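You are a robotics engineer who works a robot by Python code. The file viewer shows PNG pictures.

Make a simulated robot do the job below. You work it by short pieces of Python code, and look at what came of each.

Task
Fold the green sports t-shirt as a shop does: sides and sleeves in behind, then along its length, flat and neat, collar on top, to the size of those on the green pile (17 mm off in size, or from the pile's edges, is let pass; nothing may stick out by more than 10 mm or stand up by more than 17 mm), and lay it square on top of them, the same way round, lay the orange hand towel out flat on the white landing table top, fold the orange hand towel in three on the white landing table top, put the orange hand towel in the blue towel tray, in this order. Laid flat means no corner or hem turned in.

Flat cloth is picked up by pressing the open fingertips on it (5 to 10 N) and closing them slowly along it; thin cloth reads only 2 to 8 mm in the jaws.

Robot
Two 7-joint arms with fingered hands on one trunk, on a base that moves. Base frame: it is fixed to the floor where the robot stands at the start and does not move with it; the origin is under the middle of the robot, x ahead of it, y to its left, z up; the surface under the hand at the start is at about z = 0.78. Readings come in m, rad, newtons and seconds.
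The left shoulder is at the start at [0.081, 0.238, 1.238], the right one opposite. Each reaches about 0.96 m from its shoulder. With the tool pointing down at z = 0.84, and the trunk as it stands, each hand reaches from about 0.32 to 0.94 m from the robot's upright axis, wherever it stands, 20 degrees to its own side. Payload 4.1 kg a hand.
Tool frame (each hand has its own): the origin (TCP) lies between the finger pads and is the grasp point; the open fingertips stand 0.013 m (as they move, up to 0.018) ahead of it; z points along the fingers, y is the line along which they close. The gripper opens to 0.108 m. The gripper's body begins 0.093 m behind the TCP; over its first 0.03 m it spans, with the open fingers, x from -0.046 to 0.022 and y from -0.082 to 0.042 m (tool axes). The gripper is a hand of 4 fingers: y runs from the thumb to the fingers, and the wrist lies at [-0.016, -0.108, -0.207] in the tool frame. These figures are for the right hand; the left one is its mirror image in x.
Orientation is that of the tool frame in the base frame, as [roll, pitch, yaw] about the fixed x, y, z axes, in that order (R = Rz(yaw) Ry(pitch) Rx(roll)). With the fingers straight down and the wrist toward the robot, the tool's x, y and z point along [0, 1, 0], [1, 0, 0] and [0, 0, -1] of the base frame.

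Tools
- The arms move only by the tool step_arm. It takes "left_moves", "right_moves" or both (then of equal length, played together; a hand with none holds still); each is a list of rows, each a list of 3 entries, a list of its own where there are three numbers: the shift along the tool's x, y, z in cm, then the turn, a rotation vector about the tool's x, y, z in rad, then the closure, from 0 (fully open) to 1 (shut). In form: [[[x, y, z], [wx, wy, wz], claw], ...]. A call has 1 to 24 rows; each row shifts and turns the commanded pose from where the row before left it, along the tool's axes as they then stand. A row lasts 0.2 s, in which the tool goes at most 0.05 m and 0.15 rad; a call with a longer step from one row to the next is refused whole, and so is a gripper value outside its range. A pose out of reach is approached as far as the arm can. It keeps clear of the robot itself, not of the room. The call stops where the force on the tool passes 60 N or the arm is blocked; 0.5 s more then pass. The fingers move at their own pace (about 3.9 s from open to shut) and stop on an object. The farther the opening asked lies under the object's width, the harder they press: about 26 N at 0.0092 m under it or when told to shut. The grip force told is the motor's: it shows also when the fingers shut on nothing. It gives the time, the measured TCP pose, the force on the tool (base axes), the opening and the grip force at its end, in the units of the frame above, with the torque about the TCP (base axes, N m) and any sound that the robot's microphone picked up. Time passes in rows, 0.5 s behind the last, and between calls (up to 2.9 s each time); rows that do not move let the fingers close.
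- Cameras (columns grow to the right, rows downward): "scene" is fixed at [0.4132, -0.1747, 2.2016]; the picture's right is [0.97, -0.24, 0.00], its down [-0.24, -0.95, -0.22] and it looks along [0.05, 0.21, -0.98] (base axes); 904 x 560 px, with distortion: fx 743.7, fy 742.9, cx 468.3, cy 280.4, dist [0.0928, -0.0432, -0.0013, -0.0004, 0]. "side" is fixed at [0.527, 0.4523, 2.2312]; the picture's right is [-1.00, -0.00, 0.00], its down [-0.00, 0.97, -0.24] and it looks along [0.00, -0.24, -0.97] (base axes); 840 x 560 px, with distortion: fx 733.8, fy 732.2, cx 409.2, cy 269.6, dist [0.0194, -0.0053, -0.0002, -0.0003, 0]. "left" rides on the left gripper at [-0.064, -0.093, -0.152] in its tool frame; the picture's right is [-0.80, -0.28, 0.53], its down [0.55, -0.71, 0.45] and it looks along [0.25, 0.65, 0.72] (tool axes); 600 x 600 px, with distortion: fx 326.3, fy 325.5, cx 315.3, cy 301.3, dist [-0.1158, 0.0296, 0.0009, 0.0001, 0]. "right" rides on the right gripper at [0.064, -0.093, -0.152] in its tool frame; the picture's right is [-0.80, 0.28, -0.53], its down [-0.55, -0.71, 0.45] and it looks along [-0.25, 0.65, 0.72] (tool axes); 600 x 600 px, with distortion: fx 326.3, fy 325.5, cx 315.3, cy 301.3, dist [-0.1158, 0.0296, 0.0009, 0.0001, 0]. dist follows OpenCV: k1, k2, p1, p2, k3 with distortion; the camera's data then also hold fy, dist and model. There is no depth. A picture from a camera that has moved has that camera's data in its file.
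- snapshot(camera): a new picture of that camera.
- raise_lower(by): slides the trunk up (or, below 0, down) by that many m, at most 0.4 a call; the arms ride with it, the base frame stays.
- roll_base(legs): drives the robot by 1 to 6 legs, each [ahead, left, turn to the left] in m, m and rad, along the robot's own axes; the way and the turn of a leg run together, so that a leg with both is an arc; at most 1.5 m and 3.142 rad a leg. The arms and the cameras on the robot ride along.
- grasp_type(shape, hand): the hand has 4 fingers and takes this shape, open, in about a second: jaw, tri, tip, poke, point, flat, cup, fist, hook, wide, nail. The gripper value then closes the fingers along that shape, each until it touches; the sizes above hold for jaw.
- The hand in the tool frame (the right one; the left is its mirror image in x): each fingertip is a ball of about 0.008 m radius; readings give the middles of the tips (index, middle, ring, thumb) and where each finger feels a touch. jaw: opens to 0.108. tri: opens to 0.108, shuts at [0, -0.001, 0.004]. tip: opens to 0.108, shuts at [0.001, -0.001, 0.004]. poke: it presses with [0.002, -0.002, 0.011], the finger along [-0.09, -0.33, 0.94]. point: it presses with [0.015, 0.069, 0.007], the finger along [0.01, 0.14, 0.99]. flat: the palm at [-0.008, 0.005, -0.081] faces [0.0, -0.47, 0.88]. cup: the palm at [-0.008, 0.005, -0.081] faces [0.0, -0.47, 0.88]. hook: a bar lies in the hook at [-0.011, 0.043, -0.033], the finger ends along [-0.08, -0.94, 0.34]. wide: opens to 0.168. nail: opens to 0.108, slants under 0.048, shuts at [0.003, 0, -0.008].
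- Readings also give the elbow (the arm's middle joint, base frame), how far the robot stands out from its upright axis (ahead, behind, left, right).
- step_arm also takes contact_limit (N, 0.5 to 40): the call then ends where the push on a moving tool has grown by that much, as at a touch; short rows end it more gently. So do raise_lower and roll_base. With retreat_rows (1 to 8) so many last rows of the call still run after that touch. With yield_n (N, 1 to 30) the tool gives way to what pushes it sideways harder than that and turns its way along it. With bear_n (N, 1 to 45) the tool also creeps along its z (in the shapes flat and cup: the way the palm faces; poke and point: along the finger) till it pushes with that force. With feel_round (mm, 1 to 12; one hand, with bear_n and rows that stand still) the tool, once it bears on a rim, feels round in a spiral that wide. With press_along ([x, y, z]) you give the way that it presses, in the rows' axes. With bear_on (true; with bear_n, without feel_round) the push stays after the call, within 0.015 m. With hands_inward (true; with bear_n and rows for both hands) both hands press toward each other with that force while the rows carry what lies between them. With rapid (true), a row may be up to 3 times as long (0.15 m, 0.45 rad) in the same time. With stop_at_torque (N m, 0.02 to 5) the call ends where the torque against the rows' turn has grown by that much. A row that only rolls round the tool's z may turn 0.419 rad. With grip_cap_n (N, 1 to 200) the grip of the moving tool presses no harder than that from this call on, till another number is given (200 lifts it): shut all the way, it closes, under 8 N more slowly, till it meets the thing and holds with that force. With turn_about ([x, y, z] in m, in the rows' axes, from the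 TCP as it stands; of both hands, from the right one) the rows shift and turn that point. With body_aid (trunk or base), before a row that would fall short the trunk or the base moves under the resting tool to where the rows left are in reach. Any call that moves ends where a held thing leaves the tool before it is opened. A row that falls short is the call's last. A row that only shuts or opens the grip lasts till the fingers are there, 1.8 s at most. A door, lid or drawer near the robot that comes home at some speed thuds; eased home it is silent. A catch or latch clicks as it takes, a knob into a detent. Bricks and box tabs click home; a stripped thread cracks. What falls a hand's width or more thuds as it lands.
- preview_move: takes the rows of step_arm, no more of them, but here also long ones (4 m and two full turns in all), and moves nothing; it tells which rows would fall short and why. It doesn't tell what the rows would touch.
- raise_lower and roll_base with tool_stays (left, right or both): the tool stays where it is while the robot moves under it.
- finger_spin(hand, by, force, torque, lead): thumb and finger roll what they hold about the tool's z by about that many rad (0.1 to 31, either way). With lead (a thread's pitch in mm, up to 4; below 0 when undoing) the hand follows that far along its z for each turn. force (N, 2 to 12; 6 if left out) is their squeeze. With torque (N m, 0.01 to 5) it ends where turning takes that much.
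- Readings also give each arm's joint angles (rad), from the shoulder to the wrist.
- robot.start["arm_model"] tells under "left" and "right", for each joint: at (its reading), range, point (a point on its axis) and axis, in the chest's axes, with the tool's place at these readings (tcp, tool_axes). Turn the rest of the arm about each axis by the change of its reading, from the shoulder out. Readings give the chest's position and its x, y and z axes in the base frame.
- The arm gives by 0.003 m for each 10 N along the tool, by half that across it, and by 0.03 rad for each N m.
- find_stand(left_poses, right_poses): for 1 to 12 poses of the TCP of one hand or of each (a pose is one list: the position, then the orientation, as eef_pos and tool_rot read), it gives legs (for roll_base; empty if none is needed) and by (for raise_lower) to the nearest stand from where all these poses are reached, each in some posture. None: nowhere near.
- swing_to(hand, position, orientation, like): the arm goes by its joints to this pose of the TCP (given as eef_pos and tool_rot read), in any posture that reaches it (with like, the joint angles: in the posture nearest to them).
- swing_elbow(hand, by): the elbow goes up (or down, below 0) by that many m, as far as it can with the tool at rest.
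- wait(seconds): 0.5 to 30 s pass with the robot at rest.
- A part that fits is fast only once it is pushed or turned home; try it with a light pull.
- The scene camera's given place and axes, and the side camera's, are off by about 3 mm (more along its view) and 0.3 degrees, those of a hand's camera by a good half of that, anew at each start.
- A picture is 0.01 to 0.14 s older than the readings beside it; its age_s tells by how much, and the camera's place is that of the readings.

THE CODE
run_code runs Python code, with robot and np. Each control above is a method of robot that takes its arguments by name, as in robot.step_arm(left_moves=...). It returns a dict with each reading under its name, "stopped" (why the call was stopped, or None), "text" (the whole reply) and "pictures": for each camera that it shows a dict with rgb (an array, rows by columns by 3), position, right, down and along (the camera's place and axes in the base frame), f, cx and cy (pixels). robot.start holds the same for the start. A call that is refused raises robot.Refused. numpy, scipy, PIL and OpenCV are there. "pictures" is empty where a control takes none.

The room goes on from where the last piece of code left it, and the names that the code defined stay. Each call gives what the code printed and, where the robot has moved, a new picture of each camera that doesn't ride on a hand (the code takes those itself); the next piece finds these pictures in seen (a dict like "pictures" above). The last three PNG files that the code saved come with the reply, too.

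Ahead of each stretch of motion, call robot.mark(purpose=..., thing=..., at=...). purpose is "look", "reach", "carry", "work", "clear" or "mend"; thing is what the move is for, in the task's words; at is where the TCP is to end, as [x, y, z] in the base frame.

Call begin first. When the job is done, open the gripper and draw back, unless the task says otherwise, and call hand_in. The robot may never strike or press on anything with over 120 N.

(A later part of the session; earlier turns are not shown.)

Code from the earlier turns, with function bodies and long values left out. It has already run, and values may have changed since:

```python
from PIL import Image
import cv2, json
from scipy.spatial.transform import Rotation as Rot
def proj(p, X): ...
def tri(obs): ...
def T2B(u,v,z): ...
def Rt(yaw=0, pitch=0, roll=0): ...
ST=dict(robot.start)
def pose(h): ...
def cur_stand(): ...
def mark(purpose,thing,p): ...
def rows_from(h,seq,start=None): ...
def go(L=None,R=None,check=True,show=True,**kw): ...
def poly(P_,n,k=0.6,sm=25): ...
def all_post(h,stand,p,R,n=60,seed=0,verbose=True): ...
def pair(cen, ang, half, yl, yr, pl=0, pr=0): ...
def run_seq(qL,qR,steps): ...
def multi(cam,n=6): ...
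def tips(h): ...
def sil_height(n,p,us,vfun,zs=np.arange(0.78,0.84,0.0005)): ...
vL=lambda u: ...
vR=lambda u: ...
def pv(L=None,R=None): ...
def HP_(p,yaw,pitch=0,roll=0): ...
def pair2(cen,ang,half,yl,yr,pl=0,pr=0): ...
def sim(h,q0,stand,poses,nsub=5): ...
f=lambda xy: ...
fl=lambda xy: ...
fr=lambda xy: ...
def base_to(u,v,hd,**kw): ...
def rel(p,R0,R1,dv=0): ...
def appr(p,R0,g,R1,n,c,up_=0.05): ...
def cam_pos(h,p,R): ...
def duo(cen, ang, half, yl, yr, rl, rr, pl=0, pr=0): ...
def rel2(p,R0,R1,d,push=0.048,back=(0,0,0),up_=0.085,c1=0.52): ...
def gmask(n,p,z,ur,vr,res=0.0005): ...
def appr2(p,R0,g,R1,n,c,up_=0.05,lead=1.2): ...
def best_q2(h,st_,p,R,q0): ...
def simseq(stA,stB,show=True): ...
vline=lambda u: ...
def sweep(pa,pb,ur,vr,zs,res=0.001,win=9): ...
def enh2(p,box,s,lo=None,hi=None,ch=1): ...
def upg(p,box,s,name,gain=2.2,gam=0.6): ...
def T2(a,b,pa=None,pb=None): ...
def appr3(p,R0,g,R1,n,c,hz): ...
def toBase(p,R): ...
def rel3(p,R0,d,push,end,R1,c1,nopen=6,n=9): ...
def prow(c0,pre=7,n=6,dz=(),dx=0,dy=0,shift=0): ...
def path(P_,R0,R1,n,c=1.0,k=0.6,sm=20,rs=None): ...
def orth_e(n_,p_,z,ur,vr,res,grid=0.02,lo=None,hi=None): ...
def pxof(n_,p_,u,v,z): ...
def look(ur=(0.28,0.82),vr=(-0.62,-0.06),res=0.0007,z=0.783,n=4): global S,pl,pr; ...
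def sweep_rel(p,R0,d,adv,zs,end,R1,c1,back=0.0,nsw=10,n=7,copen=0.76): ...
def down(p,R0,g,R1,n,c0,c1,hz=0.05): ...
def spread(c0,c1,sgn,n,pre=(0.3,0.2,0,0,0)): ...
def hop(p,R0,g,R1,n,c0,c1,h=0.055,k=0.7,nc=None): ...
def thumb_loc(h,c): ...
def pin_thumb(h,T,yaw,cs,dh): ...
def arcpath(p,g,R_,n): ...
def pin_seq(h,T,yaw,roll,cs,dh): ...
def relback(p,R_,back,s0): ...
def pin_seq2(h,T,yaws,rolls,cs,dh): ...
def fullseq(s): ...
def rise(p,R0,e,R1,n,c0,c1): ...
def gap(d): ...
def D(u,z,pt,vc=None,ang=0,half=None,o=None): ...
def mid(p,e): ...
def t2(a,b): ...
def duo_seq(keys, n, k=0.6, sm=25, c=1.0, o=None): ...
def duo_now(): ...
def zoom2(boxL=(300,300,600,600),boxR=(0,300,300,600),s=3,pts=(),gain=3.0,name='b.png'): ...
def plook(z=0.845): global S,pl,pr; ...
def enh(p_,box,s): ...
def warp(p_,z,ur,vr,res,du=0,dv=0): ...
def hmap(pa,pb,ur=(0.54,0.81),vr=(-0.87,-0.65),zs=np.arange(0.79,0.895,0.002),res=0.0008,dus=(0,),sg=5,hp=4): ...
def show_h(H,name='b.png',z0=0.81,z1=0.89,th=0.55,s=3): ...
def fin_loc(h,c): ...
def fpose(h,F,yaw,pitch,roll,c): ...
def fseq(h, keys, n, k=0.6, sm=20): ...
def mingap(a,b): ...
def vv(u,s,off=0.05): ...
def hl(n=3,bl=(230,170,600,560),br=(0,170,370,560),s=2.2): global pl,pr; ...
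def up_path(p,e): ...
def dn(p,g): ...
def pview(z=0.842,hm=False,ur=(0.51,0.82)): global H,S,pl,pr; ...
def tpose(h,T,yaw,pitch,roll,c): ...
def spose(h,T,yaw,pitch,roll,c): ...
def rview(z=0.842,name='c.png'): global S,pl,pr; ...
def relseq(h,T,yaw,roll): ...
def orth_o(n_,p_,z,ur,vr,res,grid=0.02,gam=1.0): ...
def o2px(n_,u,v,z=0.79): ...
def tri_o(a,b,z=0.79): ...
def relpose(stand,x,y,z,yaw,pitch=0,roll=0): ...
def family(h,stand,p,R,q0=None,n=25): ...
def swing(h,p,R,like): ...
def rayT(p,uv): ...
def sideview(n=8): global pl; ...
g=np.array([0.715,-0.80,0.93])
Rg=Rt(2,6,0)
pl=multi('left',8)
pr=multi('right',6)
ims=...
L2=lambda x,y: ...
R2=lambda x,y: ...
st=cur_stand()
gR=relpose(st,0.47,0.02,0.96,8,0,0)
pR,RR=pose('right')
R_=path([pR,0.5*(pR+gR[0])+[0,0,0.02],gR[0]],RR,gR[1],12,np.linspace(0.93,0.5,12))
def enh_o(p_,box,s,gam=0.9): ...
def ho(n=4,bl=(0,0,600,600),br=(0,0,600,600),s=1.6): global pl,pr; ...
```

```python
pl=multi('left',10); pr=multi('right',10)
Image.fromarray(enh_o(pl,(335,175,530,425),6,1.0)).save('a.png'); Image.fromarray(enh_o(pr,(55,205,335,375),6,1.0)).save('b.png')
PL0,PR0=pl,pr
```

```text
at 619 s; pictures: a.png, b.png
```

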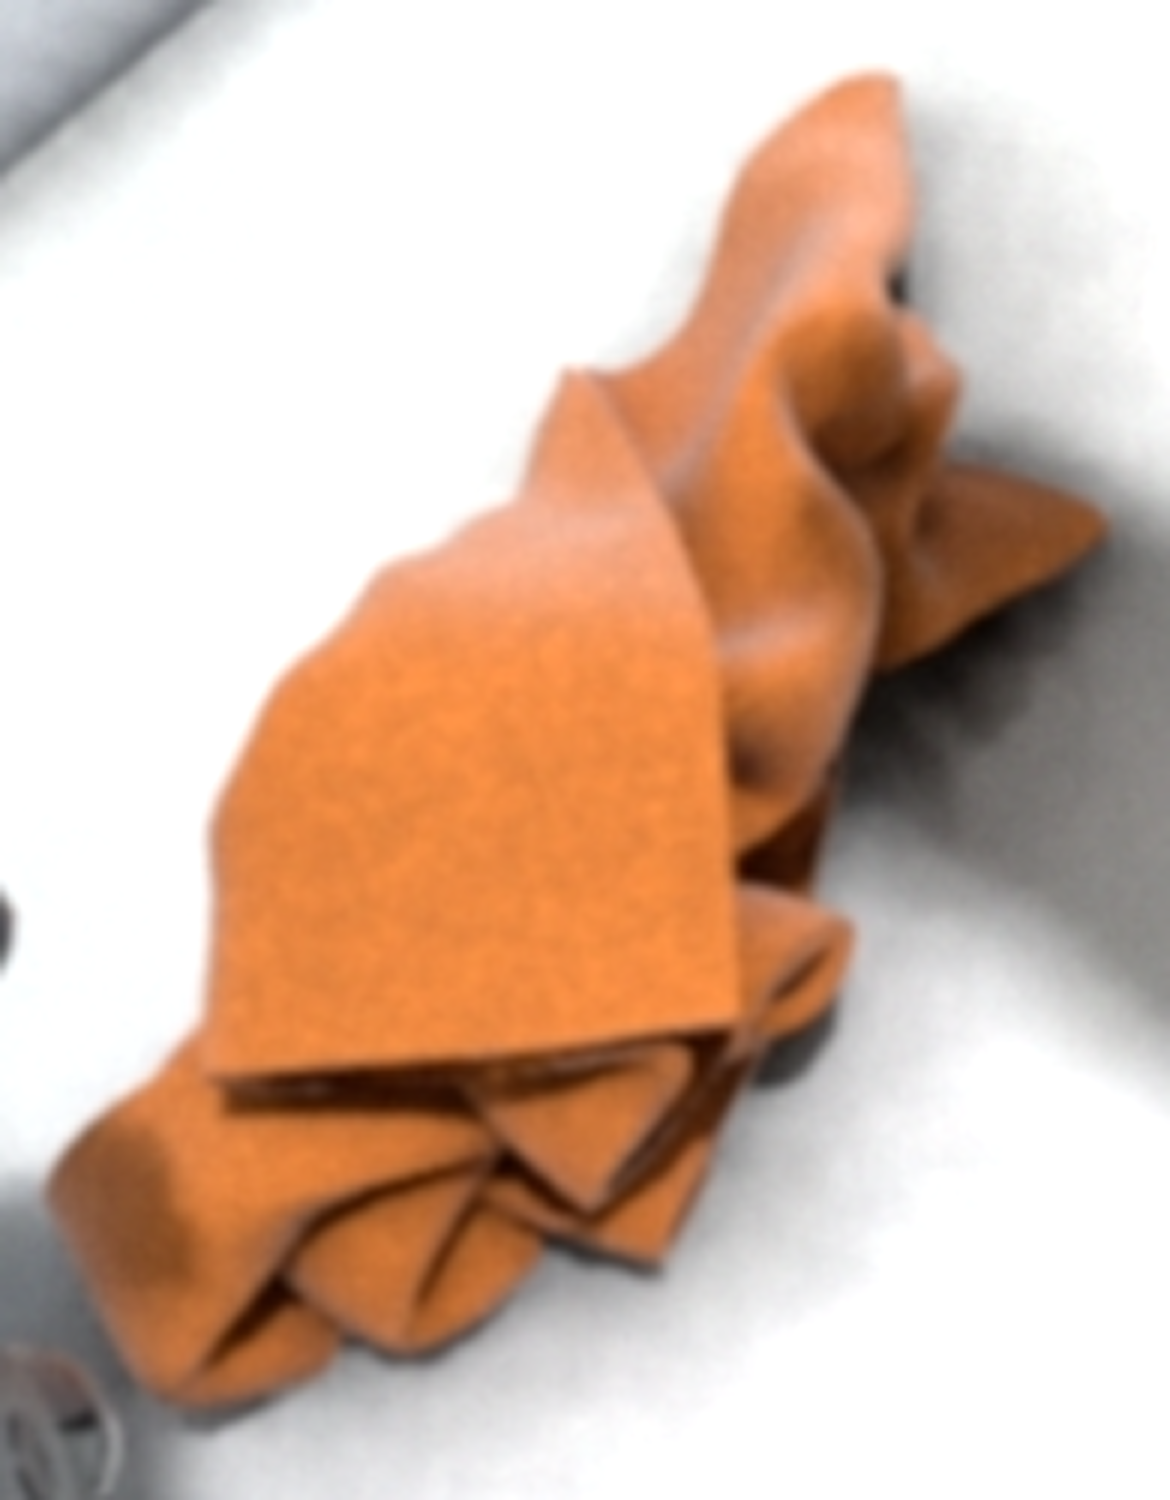

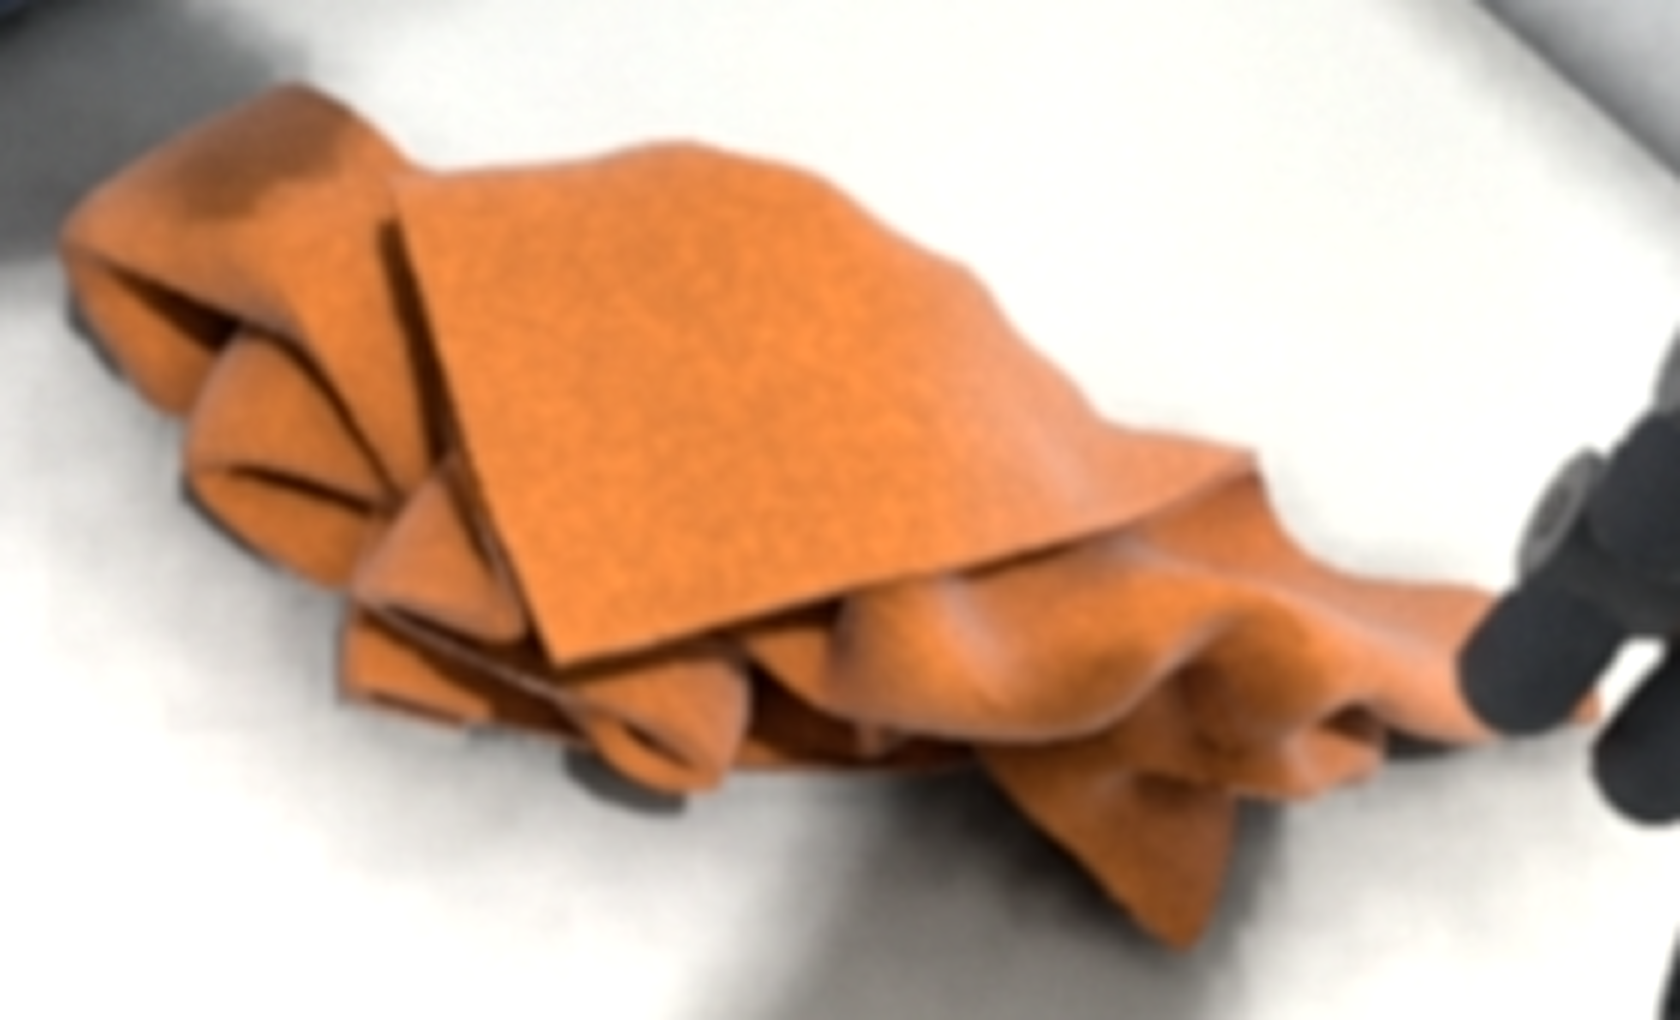

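```python
La=lambda x,y:((x+0.5)/6+335-0.5,(y+0.5)/6+175-0.5); Rb=lambda x,y:((x+0.5)/6+55-0.5,(y+0.5)/6+205-0.5)
for nm,a,b in (('A',(738,1027),(558,663)),('A left end',(208,1078),(395,180)),('A right end',(570,370),(1255,455)),('loop under A',(690,1058),(520,635)),('fold 2',(595,1215),(355,600)),('bottom corner',(660,1265),(345,695)),('loop right',(850,930),(715,780)),('B',(1108,522),(1187,948)),('loop mid',(400,1345),(190,475)),('loop left',(175,1395),(62,245))):
    print(nm,*t2(La(*a),Rb(*b)))
def hmap_o(pa,pb,ur,vr,zs,res=0.0008,du=-0.002,sg=4,hp=3):
    sc=[];cols=[]
    for z in zs:
        A=warp(pa,z,ur,vr,res,du/2);B=warp(pb,z,ur,vr,res,-du/2)
        a=np.log(A[...,0]+A[...,1]+3);b=np.log(B[...,0]+B[...,1]+3); a=a-cv2.GaussianBlur(a,(0,0),hp); b=b-cv2.GaussianBlur(b,(0,0),hp)
        G=lambda x:cv2.GaussianBlur(x,(0,0),sg)
        ncc=G(a*b)/np.sqrt(G(a*a)*G(b*b)+1e-8); ncc[(A.sum(2)==0)|(B.sum(2)==0)]=-1
        sc.append(ncc);cols.append(0.5*(A+B))
    sc=np.array(sc); k=sc.argmax(0); col=np.take_along_axis(np.array(cols),k[None,...,None],0)[0]
    return zs[k],sc.max(0),col,(ur,vr,res)
H=hmap_o(pl,pr,(0.44,0.66),(-0.03,0.24),np.arange(0.78,0.89,0.002)); show_h(H,z0=0.78,z1=0.89,th=0.5,s=3)
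```

```text
A [0.4708 0.1039 0.8419] [array([-1.6, -2.4]), array([-2.2,  2.1])]
A left end [0.51   0.17   0.8493] [array([-1.3, -2. ]), array([-1.9,  1.7])]
A right end [0.5969 0.0471 0.823 ] [array([-0.8, -1.2]), array([-1. ,  1.1])]
loop under A [0.4732 0.1115 0.8364] [array([-1.4, -2.1]), array([-1.9,  1.8])]
fold 2 [0.4706 0.1365 0.8153] [array([-1.3, -2.1]), array([-1.9,  1.7])]
bottom corner [0.4679 0.134  0.7882] [array([-1.4, -2.1]), array([-2. ,  1.8])]
loop right [0.4834 0.0798 0.815 ] [array([-1.4, -1.9]), array([-1.7,  1.7])]
B [0.5166 0.0022 0.8039] [array([-1. , -1.3]), array([-1. ,  1.2])]
loop mid [0.4811 0.1771 0.7878] [array([-0.9, -1.4]), array([-1.4,  1.2])]
loop left [0.4886 0.2104 0.8078] [array([-1. , -1.7]), array([-1.7,  1.4])]
at 619 s; pictures: none, as the robot has not moved
```

```python
H=hmap_o(pl,pr,(0.44,0.62),(0.02,0.20),np.arange(0.78,0.89,0.0015),res=0.0006,du=-0.0028,sg=5,hp=4)
zz,sc,col,_=H
col2=col[...,[1,0,2]]  # scale by red
show_h((zz,sc,col2,H[3]),name='h1.png',z0=0.78,z1=0.89,th=0.45,s=3)
# right hem by epipolar match
def edge_match(ptsL,ptsR):
    ptsR=np.array(ptsR,float); t=np.linspace(0,len(ptsR)-1,400); QR=np.stack([np.interp(t,np.arange(len(ptsR)),ptsR[:,i]) for i in range(2)],1); out=[]
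    for a in ptsL:
        best=min((abs(np.array(tri([(pl,a),(pr,b)])[1])-np.array([[-1.4,-2.1],[-1.9,1.8]])).sum(),tuple(b)) for b in QR[::2])
        out.append(t2(a,best[1])[0])
    return np.array(out)
print(edge_match([La(*p) for p in ((738,1027),(733,930),(728,830),(720,730),(712,630),(680,530),(640,450))],[Rb(*p) for p in ((558,663),(700,630),(830,598),(960,566),(1100,528),(1255,455))]))
```

```text
[[0.4708 0.1039 0.8419]
 [0.4805 0.096  0.8463]
 [0.491  0.0877 0.8507]
 [0.5028 0.0793 0.8538]
 [0.5144 0.0707 0.8578]
 [0.537  0.0613 0.85  ]
 [0.559  0.0544 0.8434]]
at 619 s; pictures: h1.png
```

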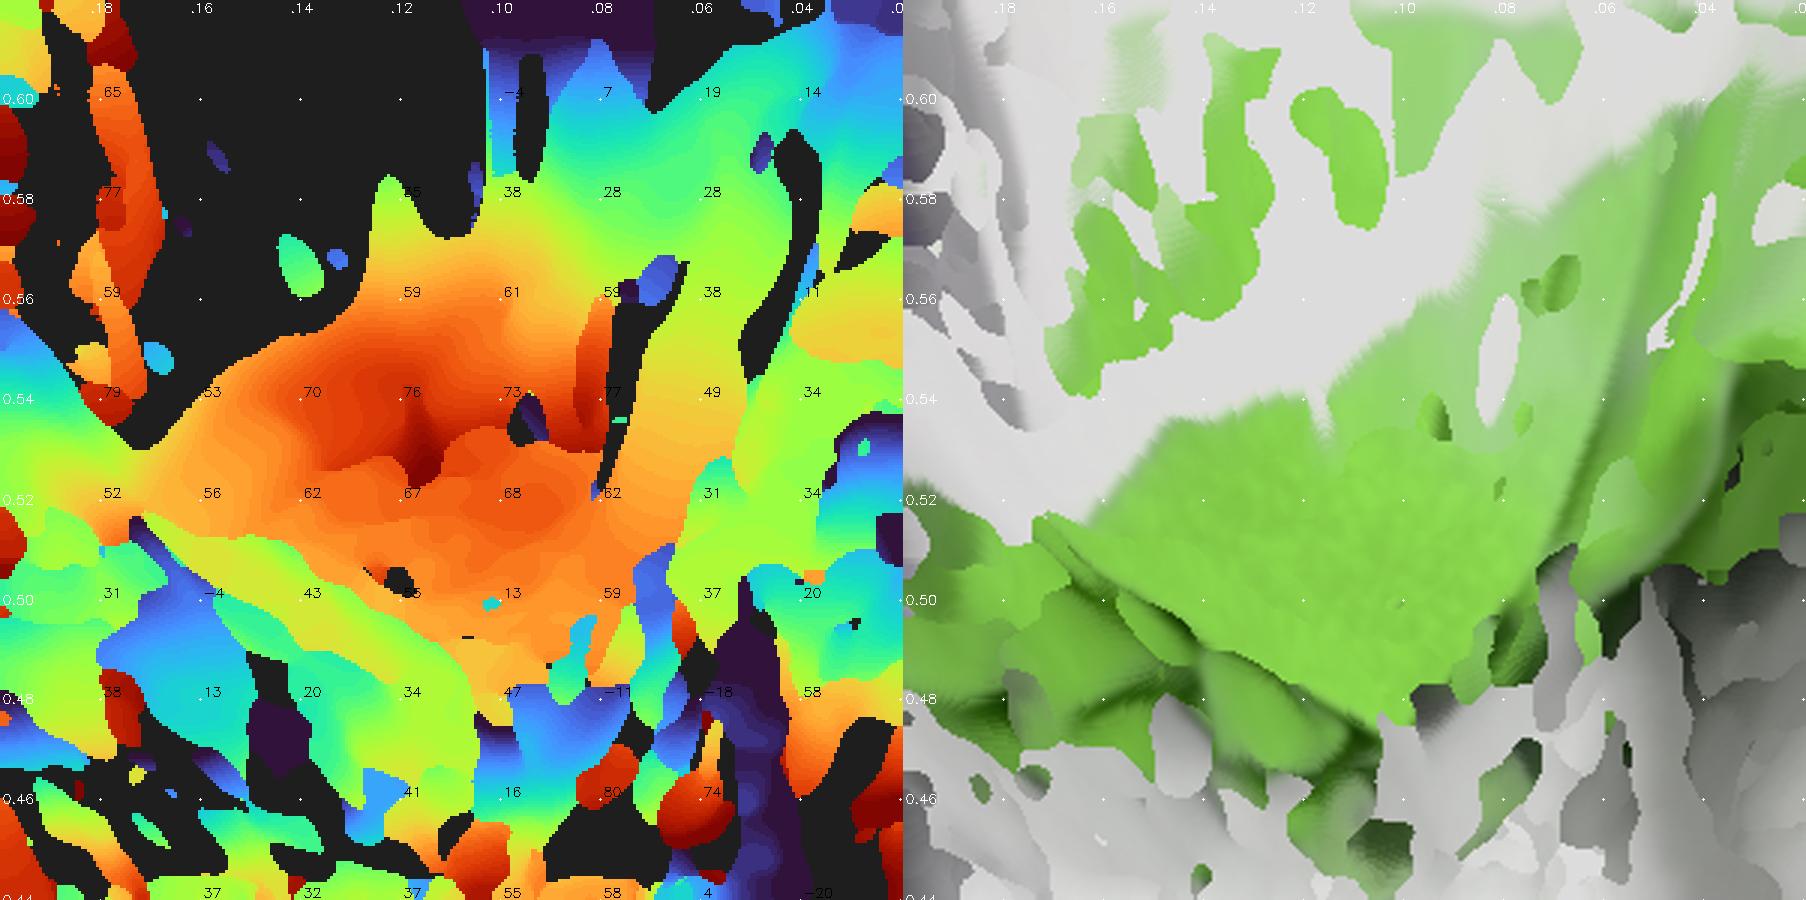

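```python
A_=np.array([0.4715,0.104,0.844]); e1=np.array([0.78,-0.62,0]); e2=np.array([0.62,0.78,0])
cA=0.55; yA=48; pA=48
Tpre=A_+0.020*e1-0.022*e2; Tpre[2]=0.840
gp=tpose('right',Tpre,yA,pA,0,cA); print(gp[0])
pR,RR=pose('right'); pL,RL=pose('left')
R_=path([pR,np.array([0.452,0.025,0.92]),gp[0]-0.03*e2+[0,0,0.015],gp[0]],RR,gp[1],12,cA)
gl=(np.array([0.445,0.225,1.0]),Rt(-20,18,0))
L_=path([pL,gl[0]],RL,gl[1],12,np.linspace(0.65,0.45,12))
st=cur_stand()
for h,s_ in(('left',L_),('right',R_)):
    q,e,el,wr,mg=sim(h,ST[h+'_joint angles'],st,[(a,b) for a,b,c in s_]); print(h,np.round(q,2),round(e,4),round(mg,2),'elb',np.round(el[-1],2),np.round(el.min(0),2),np.round(el.max(0),2))
print(mingap(L_,R_)); print(robot.preview_move(left_moves=rows_from('left',L_),right_moves=rows_from('right',R_))['text'])
for p,R,c in R_: print(np.round(p,3),np.round(p+R@thumb_loc('right',c),3),np.round(p+R@fin_loc('right',c),3),np.round(cam_pos('right',p,R),3))
```

```text
[0.4846458  0.09074872 0.8655092 ]
left [-0.22  0.68 -0.38  2.48  0.18 -1.03  0.44] 0.0002 0.03 elb [0.01 0.45 1.05] [0.01 0.3  0.98] [0.09 0.45 1.05]
right [-0.11 -0.05 -0.52  1.4  -1.28  0.37  1.13] 0.0002 0.27 elb [ 0.05 -0.22  0.97] [ 0.05 -0.38  0.97] [ 0.24 -0.22  1.02]
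0.07918750971995567
every row is in reach
left fingertips at the last pose, as now bent (base frame): [[0.389, 0.33, 1.003], [0.39, 0.349, 1.003], [0.391, 0.366, 1.007], [0.339, 0.344, 0.988]]
right fingertips at the last pose, as now bent (base frame): [[0.443, 0.251, 0.888], [0.459, 0.244, 0.887], [0.474, 0.234, 0.891], [0.434, 0.204, 0.837]]
[0.456 0.    0.955] [ 0.425 -0.007  0.952] [ 0.49  -0.005  0.952] [0.35  0.047 1.105]
[0.455 0.006 0.948] [ 0.425 -0.003  0.943] [0.489 0.002 0.947] [0.34  0.044 1.093]
[0.454 0.012 0.939] [0.424 0.002 0.931] [0.488 0.01  0.939] [0.329 0.039 1.078]
[0.453 0.02  0.928] [0.424 0.008 0.918] [0.487 0.02  0.93 ] [0.316 0.034 1.058]
[0.453 0.029 0.916] [0.427 0.016 0.903] [0.487 0.032 0.922] [0.306 0.028 1.035]
[0.457 0.04  0.906] [0.433 0.026 0.89 ] [0.49  0.045 0.914] [0.301 0.023 1.011]
[0.461 0.052 0.895] [0.439 0.036 0.877] [0.492 0.059 0.907] [0.299 0.018 0.986]
[0.464 0.062 0.885] [0.445 0.046 0.865] [0.494 0.071 0.9  ] [0.298 0.013 0.962]
[0.47  0.072 0.878] [0.453 0.056 0.855] [0.498 0.082 0.894] [0.302 0.009 0.94 ]
[0.476 0.08  0.872] [0.462 0.064 0.849] [0.503 0.091 0.891] [0.309 0.006 0.922]
[0.481 0.086 0.868] [0.469 0.07  0.843] [0.506 0.098 0.889] [0.315 0.005 0.908]
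[0.485 0.091 0.866] [0.473 0.074 0.84 ] [0.509 0.102 0.887] [0.32  0.003 0.898]
at 619 s; pictures: scene, side
```

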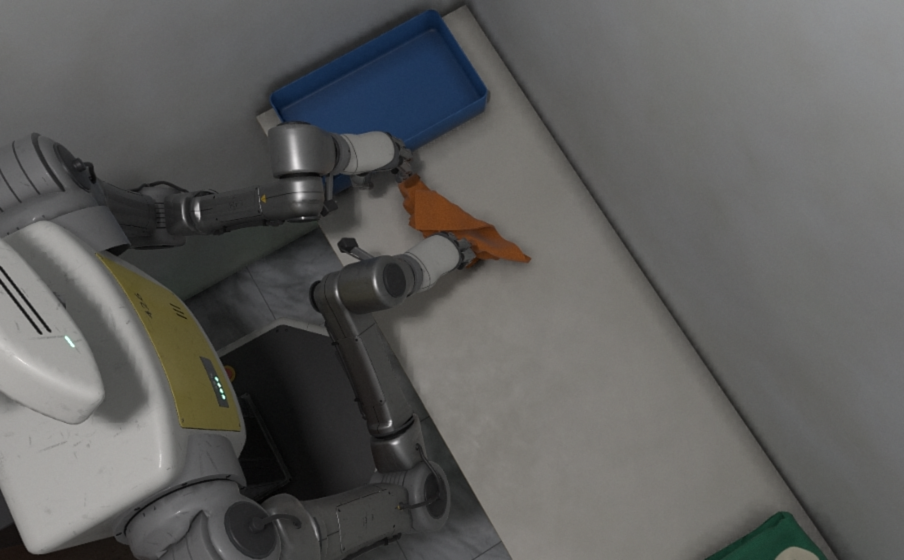

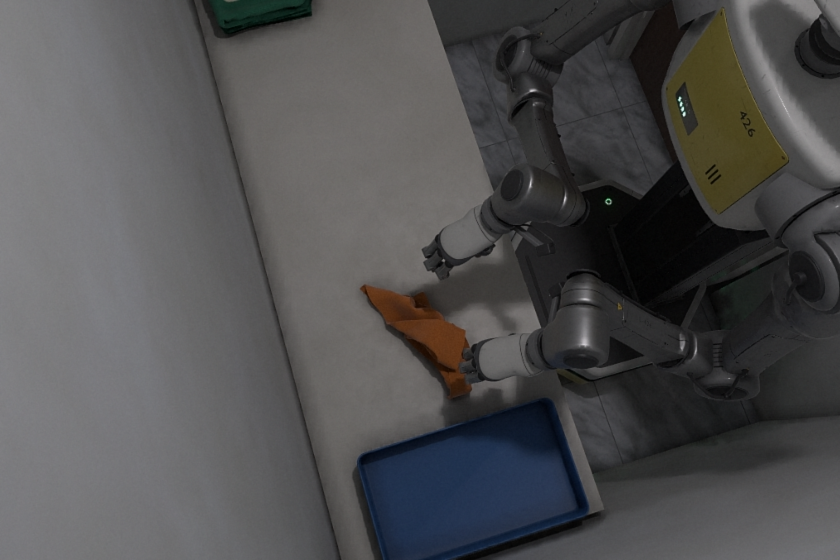

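```python
gl=(np.array([0.50,0.235,0.965]),Rt(2,4,0))
L_=path([pL,gl[0]],RL,gl[1],12,np.linspace(0.65,0.45,12))
q,e,el,wr,mg=sim('left',ST['left_joint angles'],st,[(a,b) for a,b,c in L_]); print(np.round(q,2),round(e,4),round(mg,2),'elb',np.round(el[-1],2),np.round(el.max(0),2))
assert el[:,1].max()<0.39
mark('reach','orange hand towel',gp[0])
r=go(L=L_,R=R_)
ho(bl=(200,100,600,500),br=(100,150,500,550),s=2.3); print(tips('right'))
```

```text
[ 0.01  0.28 -0.29  2.27 -0.01 -1.53  0.44] 0.0 0.18 elb [0.1  0.32 0.99] [0.1  0.32 0.99]
left p [0.5009 0.2325 0.9648] yaw 2.0 z [ 0.07  0.01 -1.  ] F [-1.3 -2.4 -0.9] w 0.0584 gf 0.1 elb [0.1  0.31 0.99] q [ 0.01  0.27 -0.3   2.25 -0.03 -1.52  0.44]
right p [0.4858 0.0899 0.8648] yaw 47.8 z [ 0.5   0.55 -0.67] F [-0.8 -2.  -2.3] w 0.049 gf 0.2 elb [ 0.04 -0.22  0.98] q [-0.1  -0.06 -0.5   1.38 -1.26  0.39  1.1 ]
t 622.8 base [-0.012 -0.016] hd -0.5 chest z 1.3607 out [0.58, 0.29, 0.4, 0.3]
{"left joints allow a turn about the tool's z of": [5.236, -1.047], "right joints allow a turn about the tool's z of": [0.175, -5.061]}
[[0.49680105 0.1126921  0.88624946]
 [0.5097099  0.10132277 0.885625  ]
 [0.52024223 0.08703358 0.88919418]
 [0.47451926 0.07262201 0.8383169 ]]
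at 623 s; pictures: scene, side, a.png
```

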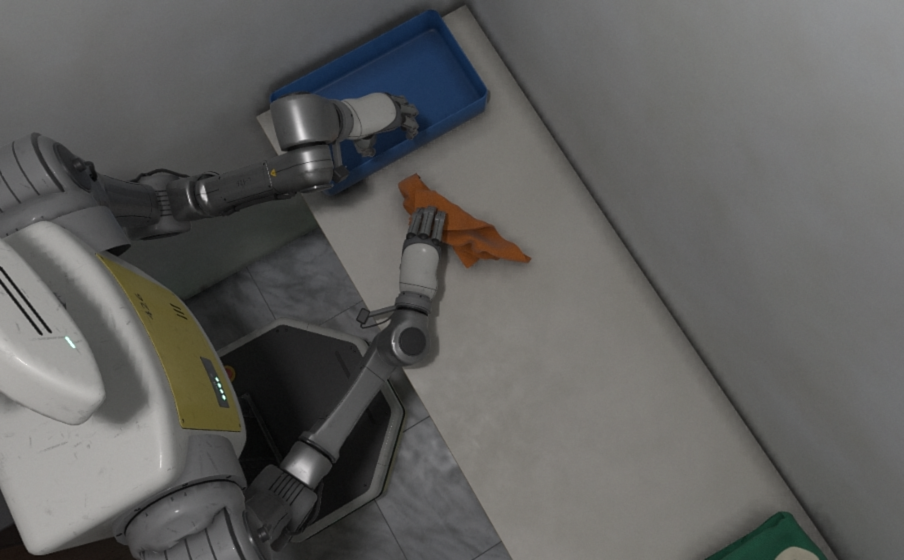

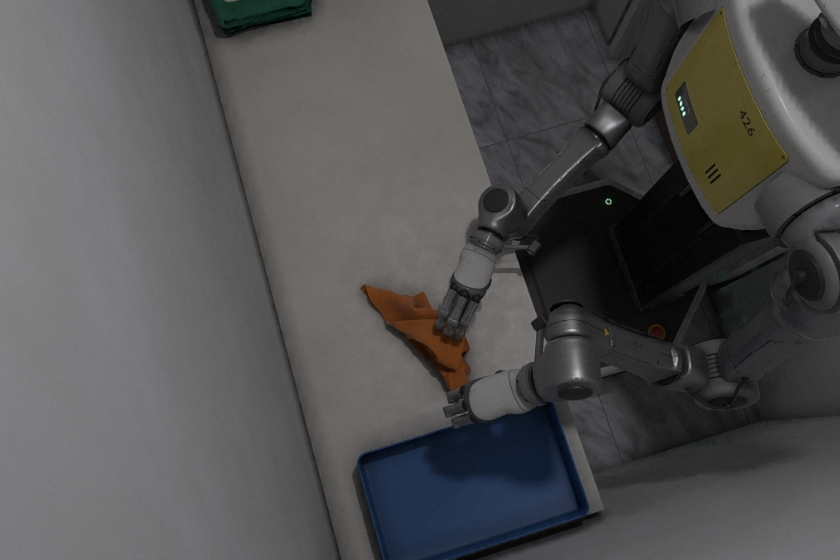

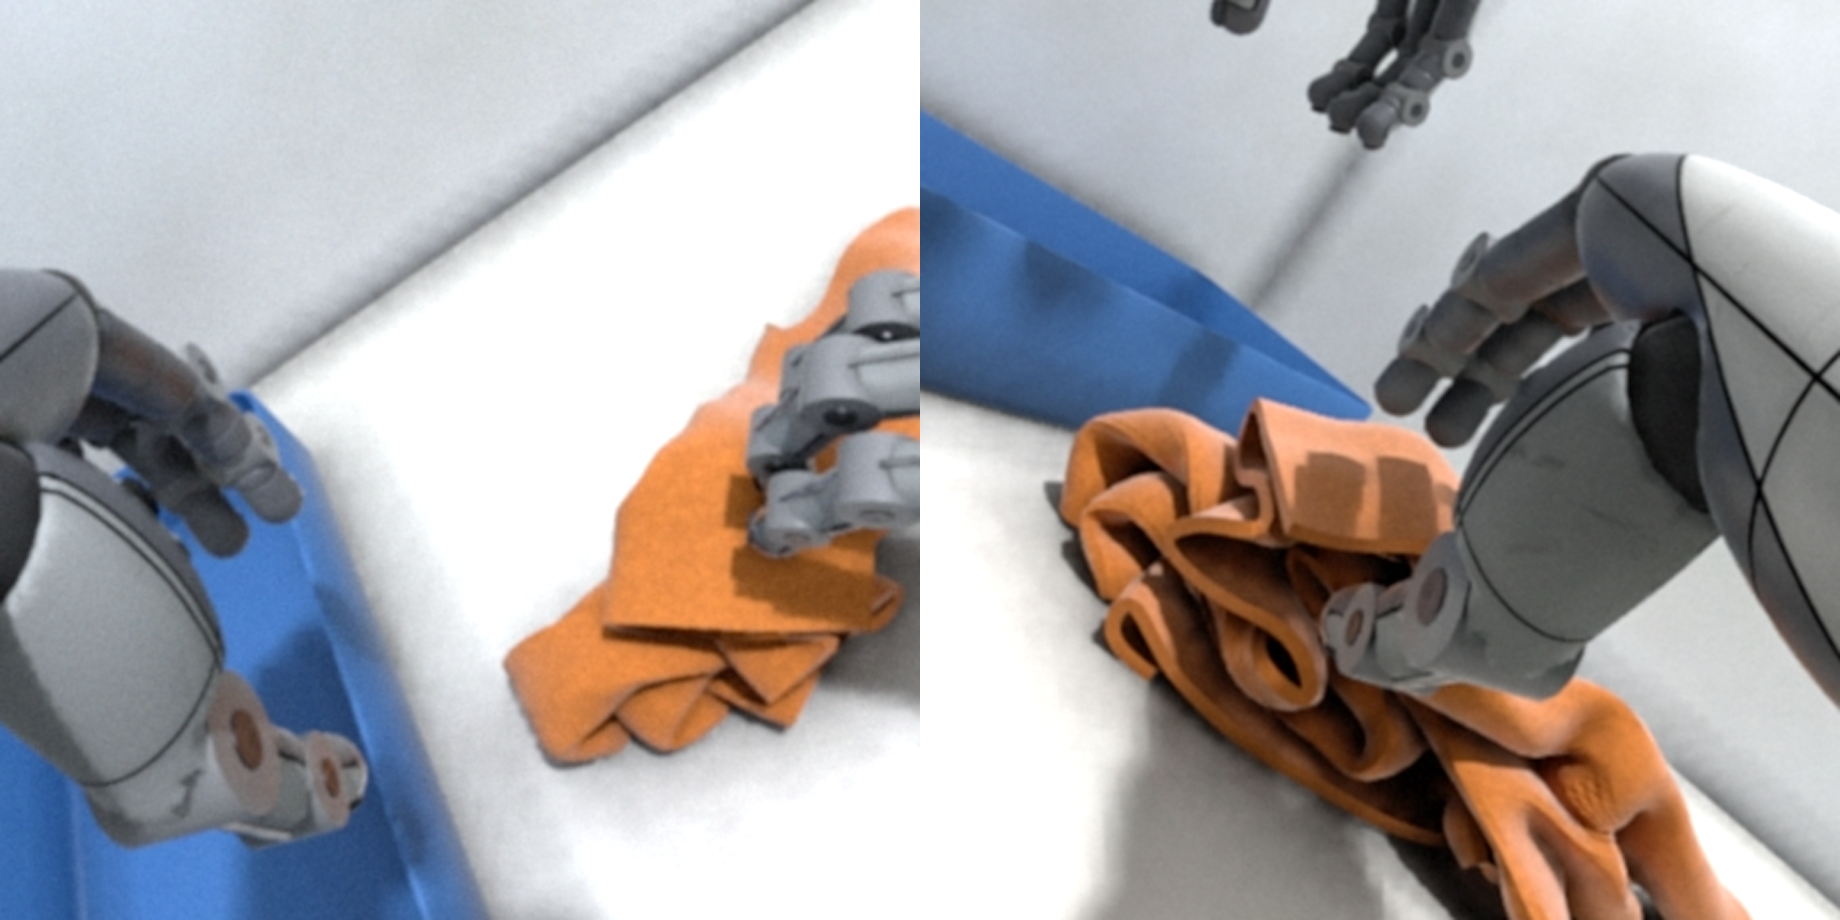

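```python
pr=multi('right',10); pl=multi('left',6)
box=(150,310,400,560); s=5
im=np.ascontiguousarray(enh_o(pr,box,s,0.7))
def dot(im,p_,X,box,s,col,rad=None):
    q=proj(p_,T2B(*[np.array(x) for x in X])); d=np.linalg.norm(T2B(*[np.array(x) for x in X])-np.array(p_['position']))
    cv2.circle(im,(int((q[0]-box[0]+0.5)*s),int((q[1]-box[1]+0.5)*s)),4 if rad is None else int(rad/d*326*s),col,1)
for X in ((0.4708,0.1039,0.8419),(0.4805,0.096,0.8463),(0.491,0.0877,0.8507),(0.51,0.17,0.8493),(0.4732,0.1115,0.8364)): dot(im,pr,X,box,s,(0,255,255))
for X in (tips('right')[3],(0.487,0.0916,0.838),(0.4945,0.101,0.842),(0.499,0.107,0.853)): dot(im,pr,X,box,s,(0,255,0),0.008)
Image.fromarray(im).save('b.png')
```

```text
at 623 s; pictures: b.png
```

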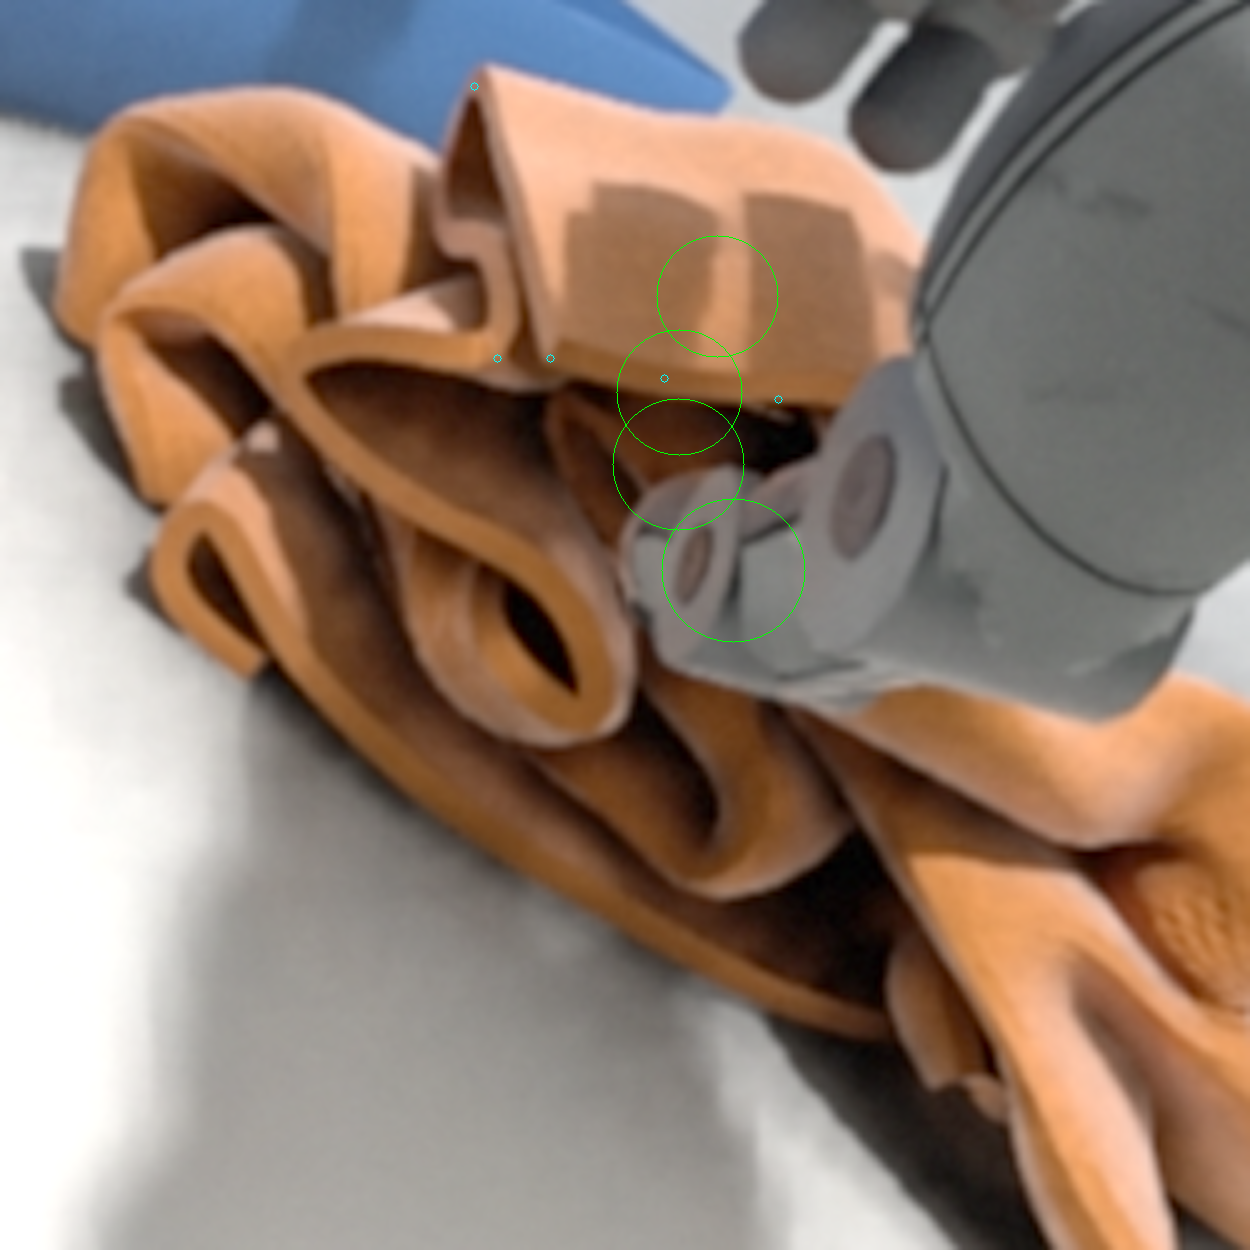

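```python
T0=tips('right')[3]
Tq=poly([T0,(0.4865,0.091,0.8385),(0.493,0.099,0.8435),(0.4975,0.105,0.857)],6,0.5,20)
R_=[tpose('right',t,yA,pA,0,c) for t,c in zip(Tq,(0.55,0.55,0.55,0.56,0.58,0.62))]
Te=Tq[-1]
R_+=[tpose('right',Te+np.array([0,0,0.0006*(i+1)]),yA,pA+0.5*(i+1),0,min(1,0.62+0.05*(i+1))) for i in range(8)]
R_+=[R_[-1]]*2
mark('reach','orange hand towel',R_[-1][0])
r=go(R=R_)
pr=multi('right',5); pl=multi('left',5)
Image.fromarray(np.hstack([enh_o(pl,(400,250,600,500),3.6,0.8),enh_o(pr,(150,280,400,530),3.6,0.7)])).save('a.png'); print(tips('right'))
```

```text
left p [0.5013 0.2323 0.9648] yaw 2.0 z [ 0.07  0.01 -1.  ] F [-1.  -1.8 -1.7] w 0.0584 gf 0.0 elb [0.1  0.31 0.99] q [ 0.02  0.27 -0.3   2.25 -0.03 -1.52  0.44]
right p [0.501  0.1061 0.8696] yaw 48.3 z [ 0.52  0.59 -0.62] F [-0.1 -1.7 -1.5] w 0.0 gf 25.9 elb [ 0.07 -0.23  0.98] q [-0.03 -0.03 -0.63  1.34 -0.84  0.32  0.78]
t 626.5 base [-0.012 -0.016] hd -0.5 chest z 1.3596 out [0.58, 0.29, 0.4, 0.3]
{'left_mean force': [-0.37, -1.94, -1.61], 'right_mean force': [0.36, -1.78, -1.44], "right joints allow a turn about the tool's z of": [0.175, -4.887]}
[[0.49659994 0.11470571 0.86875236]
 [0.51246571 0.10305337 0.86895321]
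 [0.52180538 0.0894759  0.86860281]
 [0.49839175 0.10273449 0.8586891 ]]
at 627 s; pictures: scene, side, a.png
```

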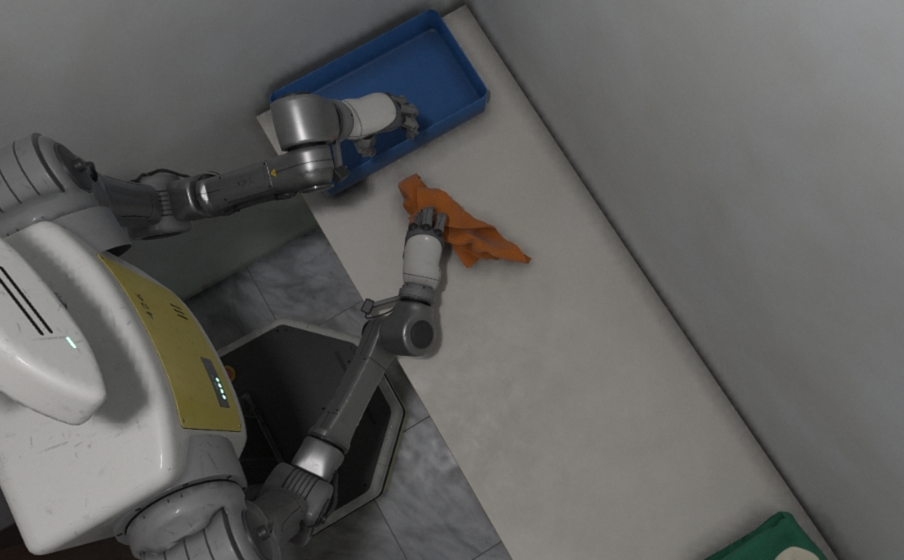

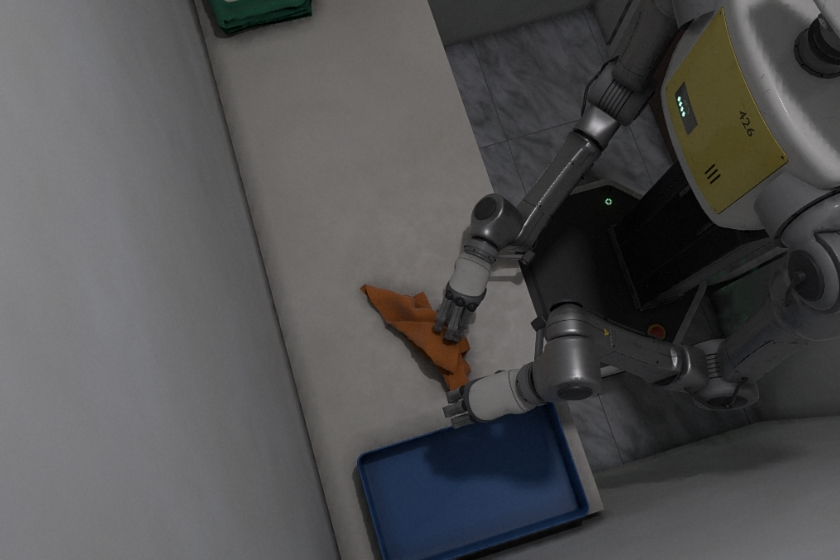

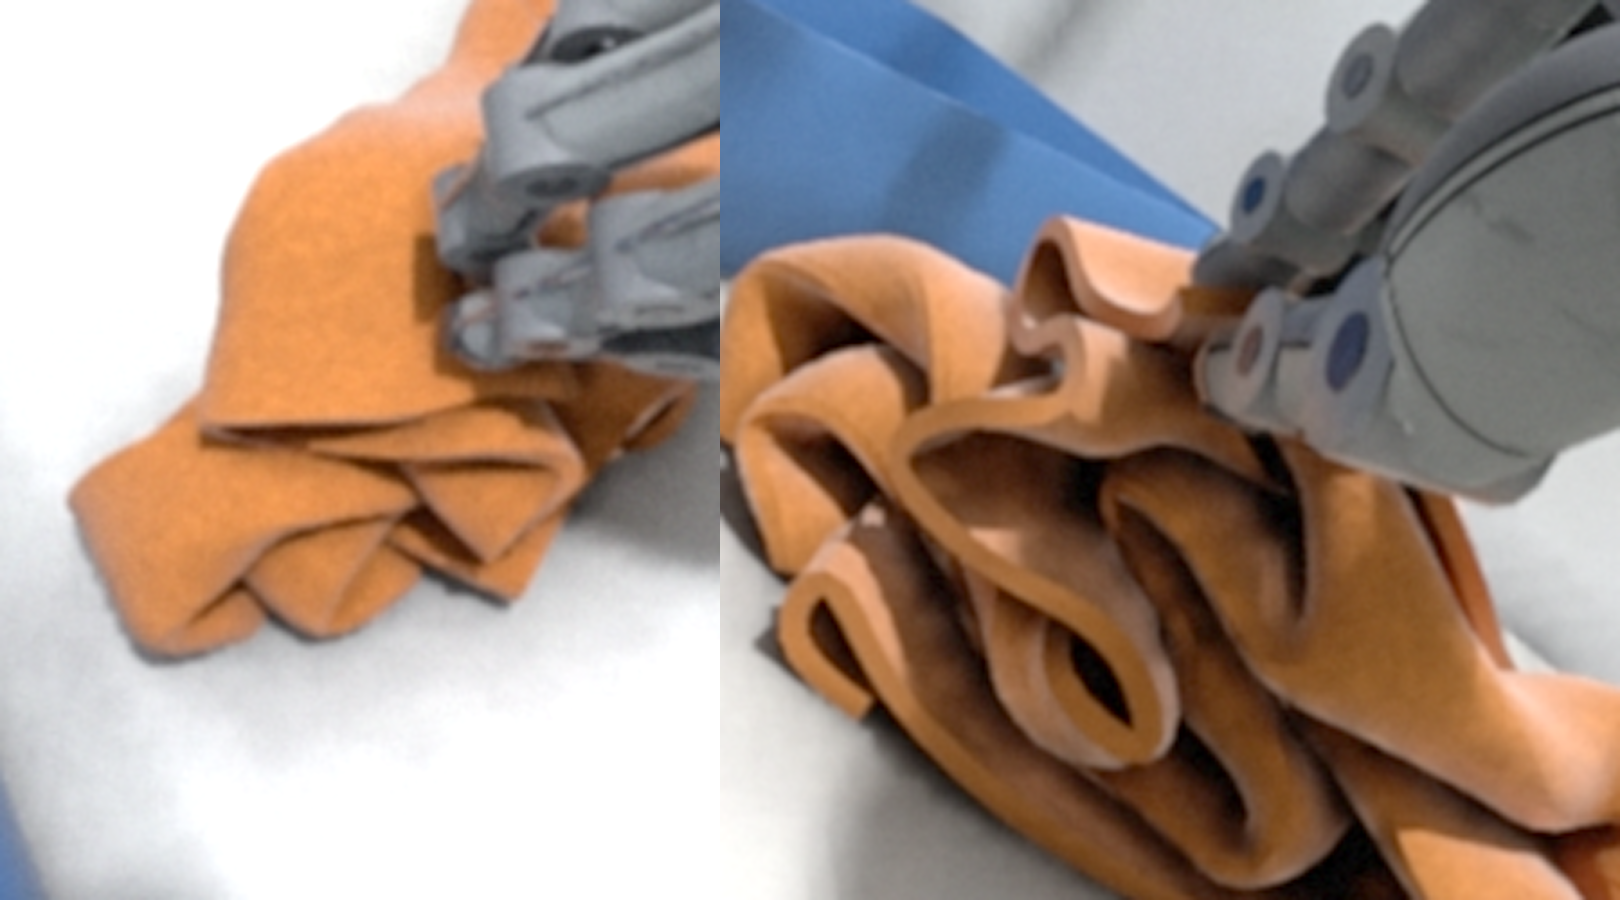

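```python
pR,RR=pose('right'); pL,RL=pose('left')
topR=(np.array([0.60,-0.10,1.36]),Rt(35,65,0))
R_=path([pR,pR+[0.005,-0.008,0.10],np.array([0.56,0.0,1.17]),topR[0]],RR,topR[1],24,1.0,k=0.5)
gl=(np.array([0.50,0.12,1.06]),Rt(-38,45,0))
sL=np.clip((np.arange(1,25)-11)/13,0,1); sL=sL*sL*(3-2*sL); rv=Rot.from_matrix(RL.T@gl[1]).as_rotvec()
L_=[(pL+(gl[0]-pL)*a,RL@Rot.from_rotvec(rv*a).as_matrix(),0.45) for a in sL]
st=cur_stand()
for h,s_ in(('left',L_),('right',R_)):
    q,e,el,wr,mg=sim(h,ST[h+'_joint angles'],st,[(a,b) for a,b,c in s_]); print(h,np.round(q,2),round(e,4),round(mg,2),'elb',np.round(el[-1],2),np.round(el.min(0),2),np.round(el.max(0),2))
print(mingap(L_,R_)); print(robot.preview_move(left_moves=rows_from('left',L_),right_moves=rows_from('right',R_))['text'])
for a,b in zip(L_,R_): print(np.round(a[0],3),np.round(b[0],3),np.round(np.linalg.norm(a[0]-b[0]),3))
```

```text
left [-0.14  0.53 -0.39  2.39  0.44 -0.56  0.03] 0.0001 0.11 elb [0.04 0.4  1.02] [0.04 0.32 0.98] [0.1  0.4  1.02]
right [ 0.67  0.88 -0.68  2.3  -0.22 -0.65  1.26] 0.0001 0.21 elb [ 0.3  -0.51  1.18] [ 0.07 -0.51  0.97] [ 0.3  -0.23  1.18]
0.19514529659833926
every row is in reach
left fingertips at the last pose, as now bent (base frame): [[0.467, 0.239, 1.084], [0.474, 0.257, 1.084], [0.479, 0.274, 1.087], [0.423, 0.271, 1.032]]
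right fingertips at the last pose, as now bent (base frame): [[0.597, 0.083, 1.36], [0.611, 0.073, 1.361], [0.623, 0.058, 1.36], [0.6, 0.074, 1.348]]
[0.501 0.232 0.965] [0.502 0.105 0.882] 0.152
[0.501 0.232 0.965] [0.502 0.104 0.897] 0.145
[0.501 0.232 0.965] [0.503 0.103 0.914] 0.139
[0.501 0.232 0.965] [0.504 0.101 0.933] 0.135
[0.501 0.232 0.965] [0.506 0.099 0.954] 0.134
[0.501 0.232 0.965] [0.509 0.093 0.977] 0.14
[0.501 0.232 0.965] [0.514 0.084 0.999] 0.153
[0.501 0.232 0.965] [0.52  0.072 1.022] 0.171
[0.501 0.232 0.965] [0.527 0.061 1.046] 0.192
[0.501 0.232 0.965] [0.533 0.049 1.071] 0.215
[0.501 0.232 0.965] [0.54  0.036 1.096] 0.239
[0.501 0.23  0.966] [0.547 0.024 1.122] 0.263
[0.501 0.225 0.971] [0.554 0.011 1.147] 0.282
[0.501 0.217 0.978] [ 0.56  -0.002  1.172] 0.299
[0.501 0.207 0.986] [ 0.566 -0.014  1.197] 0.312
[0.501 0.195 0.996] [ 0.571 -0.027  1.221] 0.324
[0.501 0.183 1.007] [ 0.576 -0.039  1.244] 0.333
[0.501 0.17  1.018] [ 0.58  -0.05   1.266] 0.341
[0.5   0.157 1.029] [ 0.584 -0.061  1.286] 0.347
[0.5   0.145 1.039] [ 0.588 -0.071  1.304] 0.354
[0.5   0.135 1.047] [ 0.592 -0.08   1.321] 0.36
[0.5   0.127 1.054] [ 0.595 -0.087  1.336] 0.367
[0.5   0.122 1.058] [ 0.598 -0.094  1.349] 0.375
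[0.5  0.12 1.06] [ 0.6  -0.1   1.36] 0.385
at 627 s; pictures: scene, side
```

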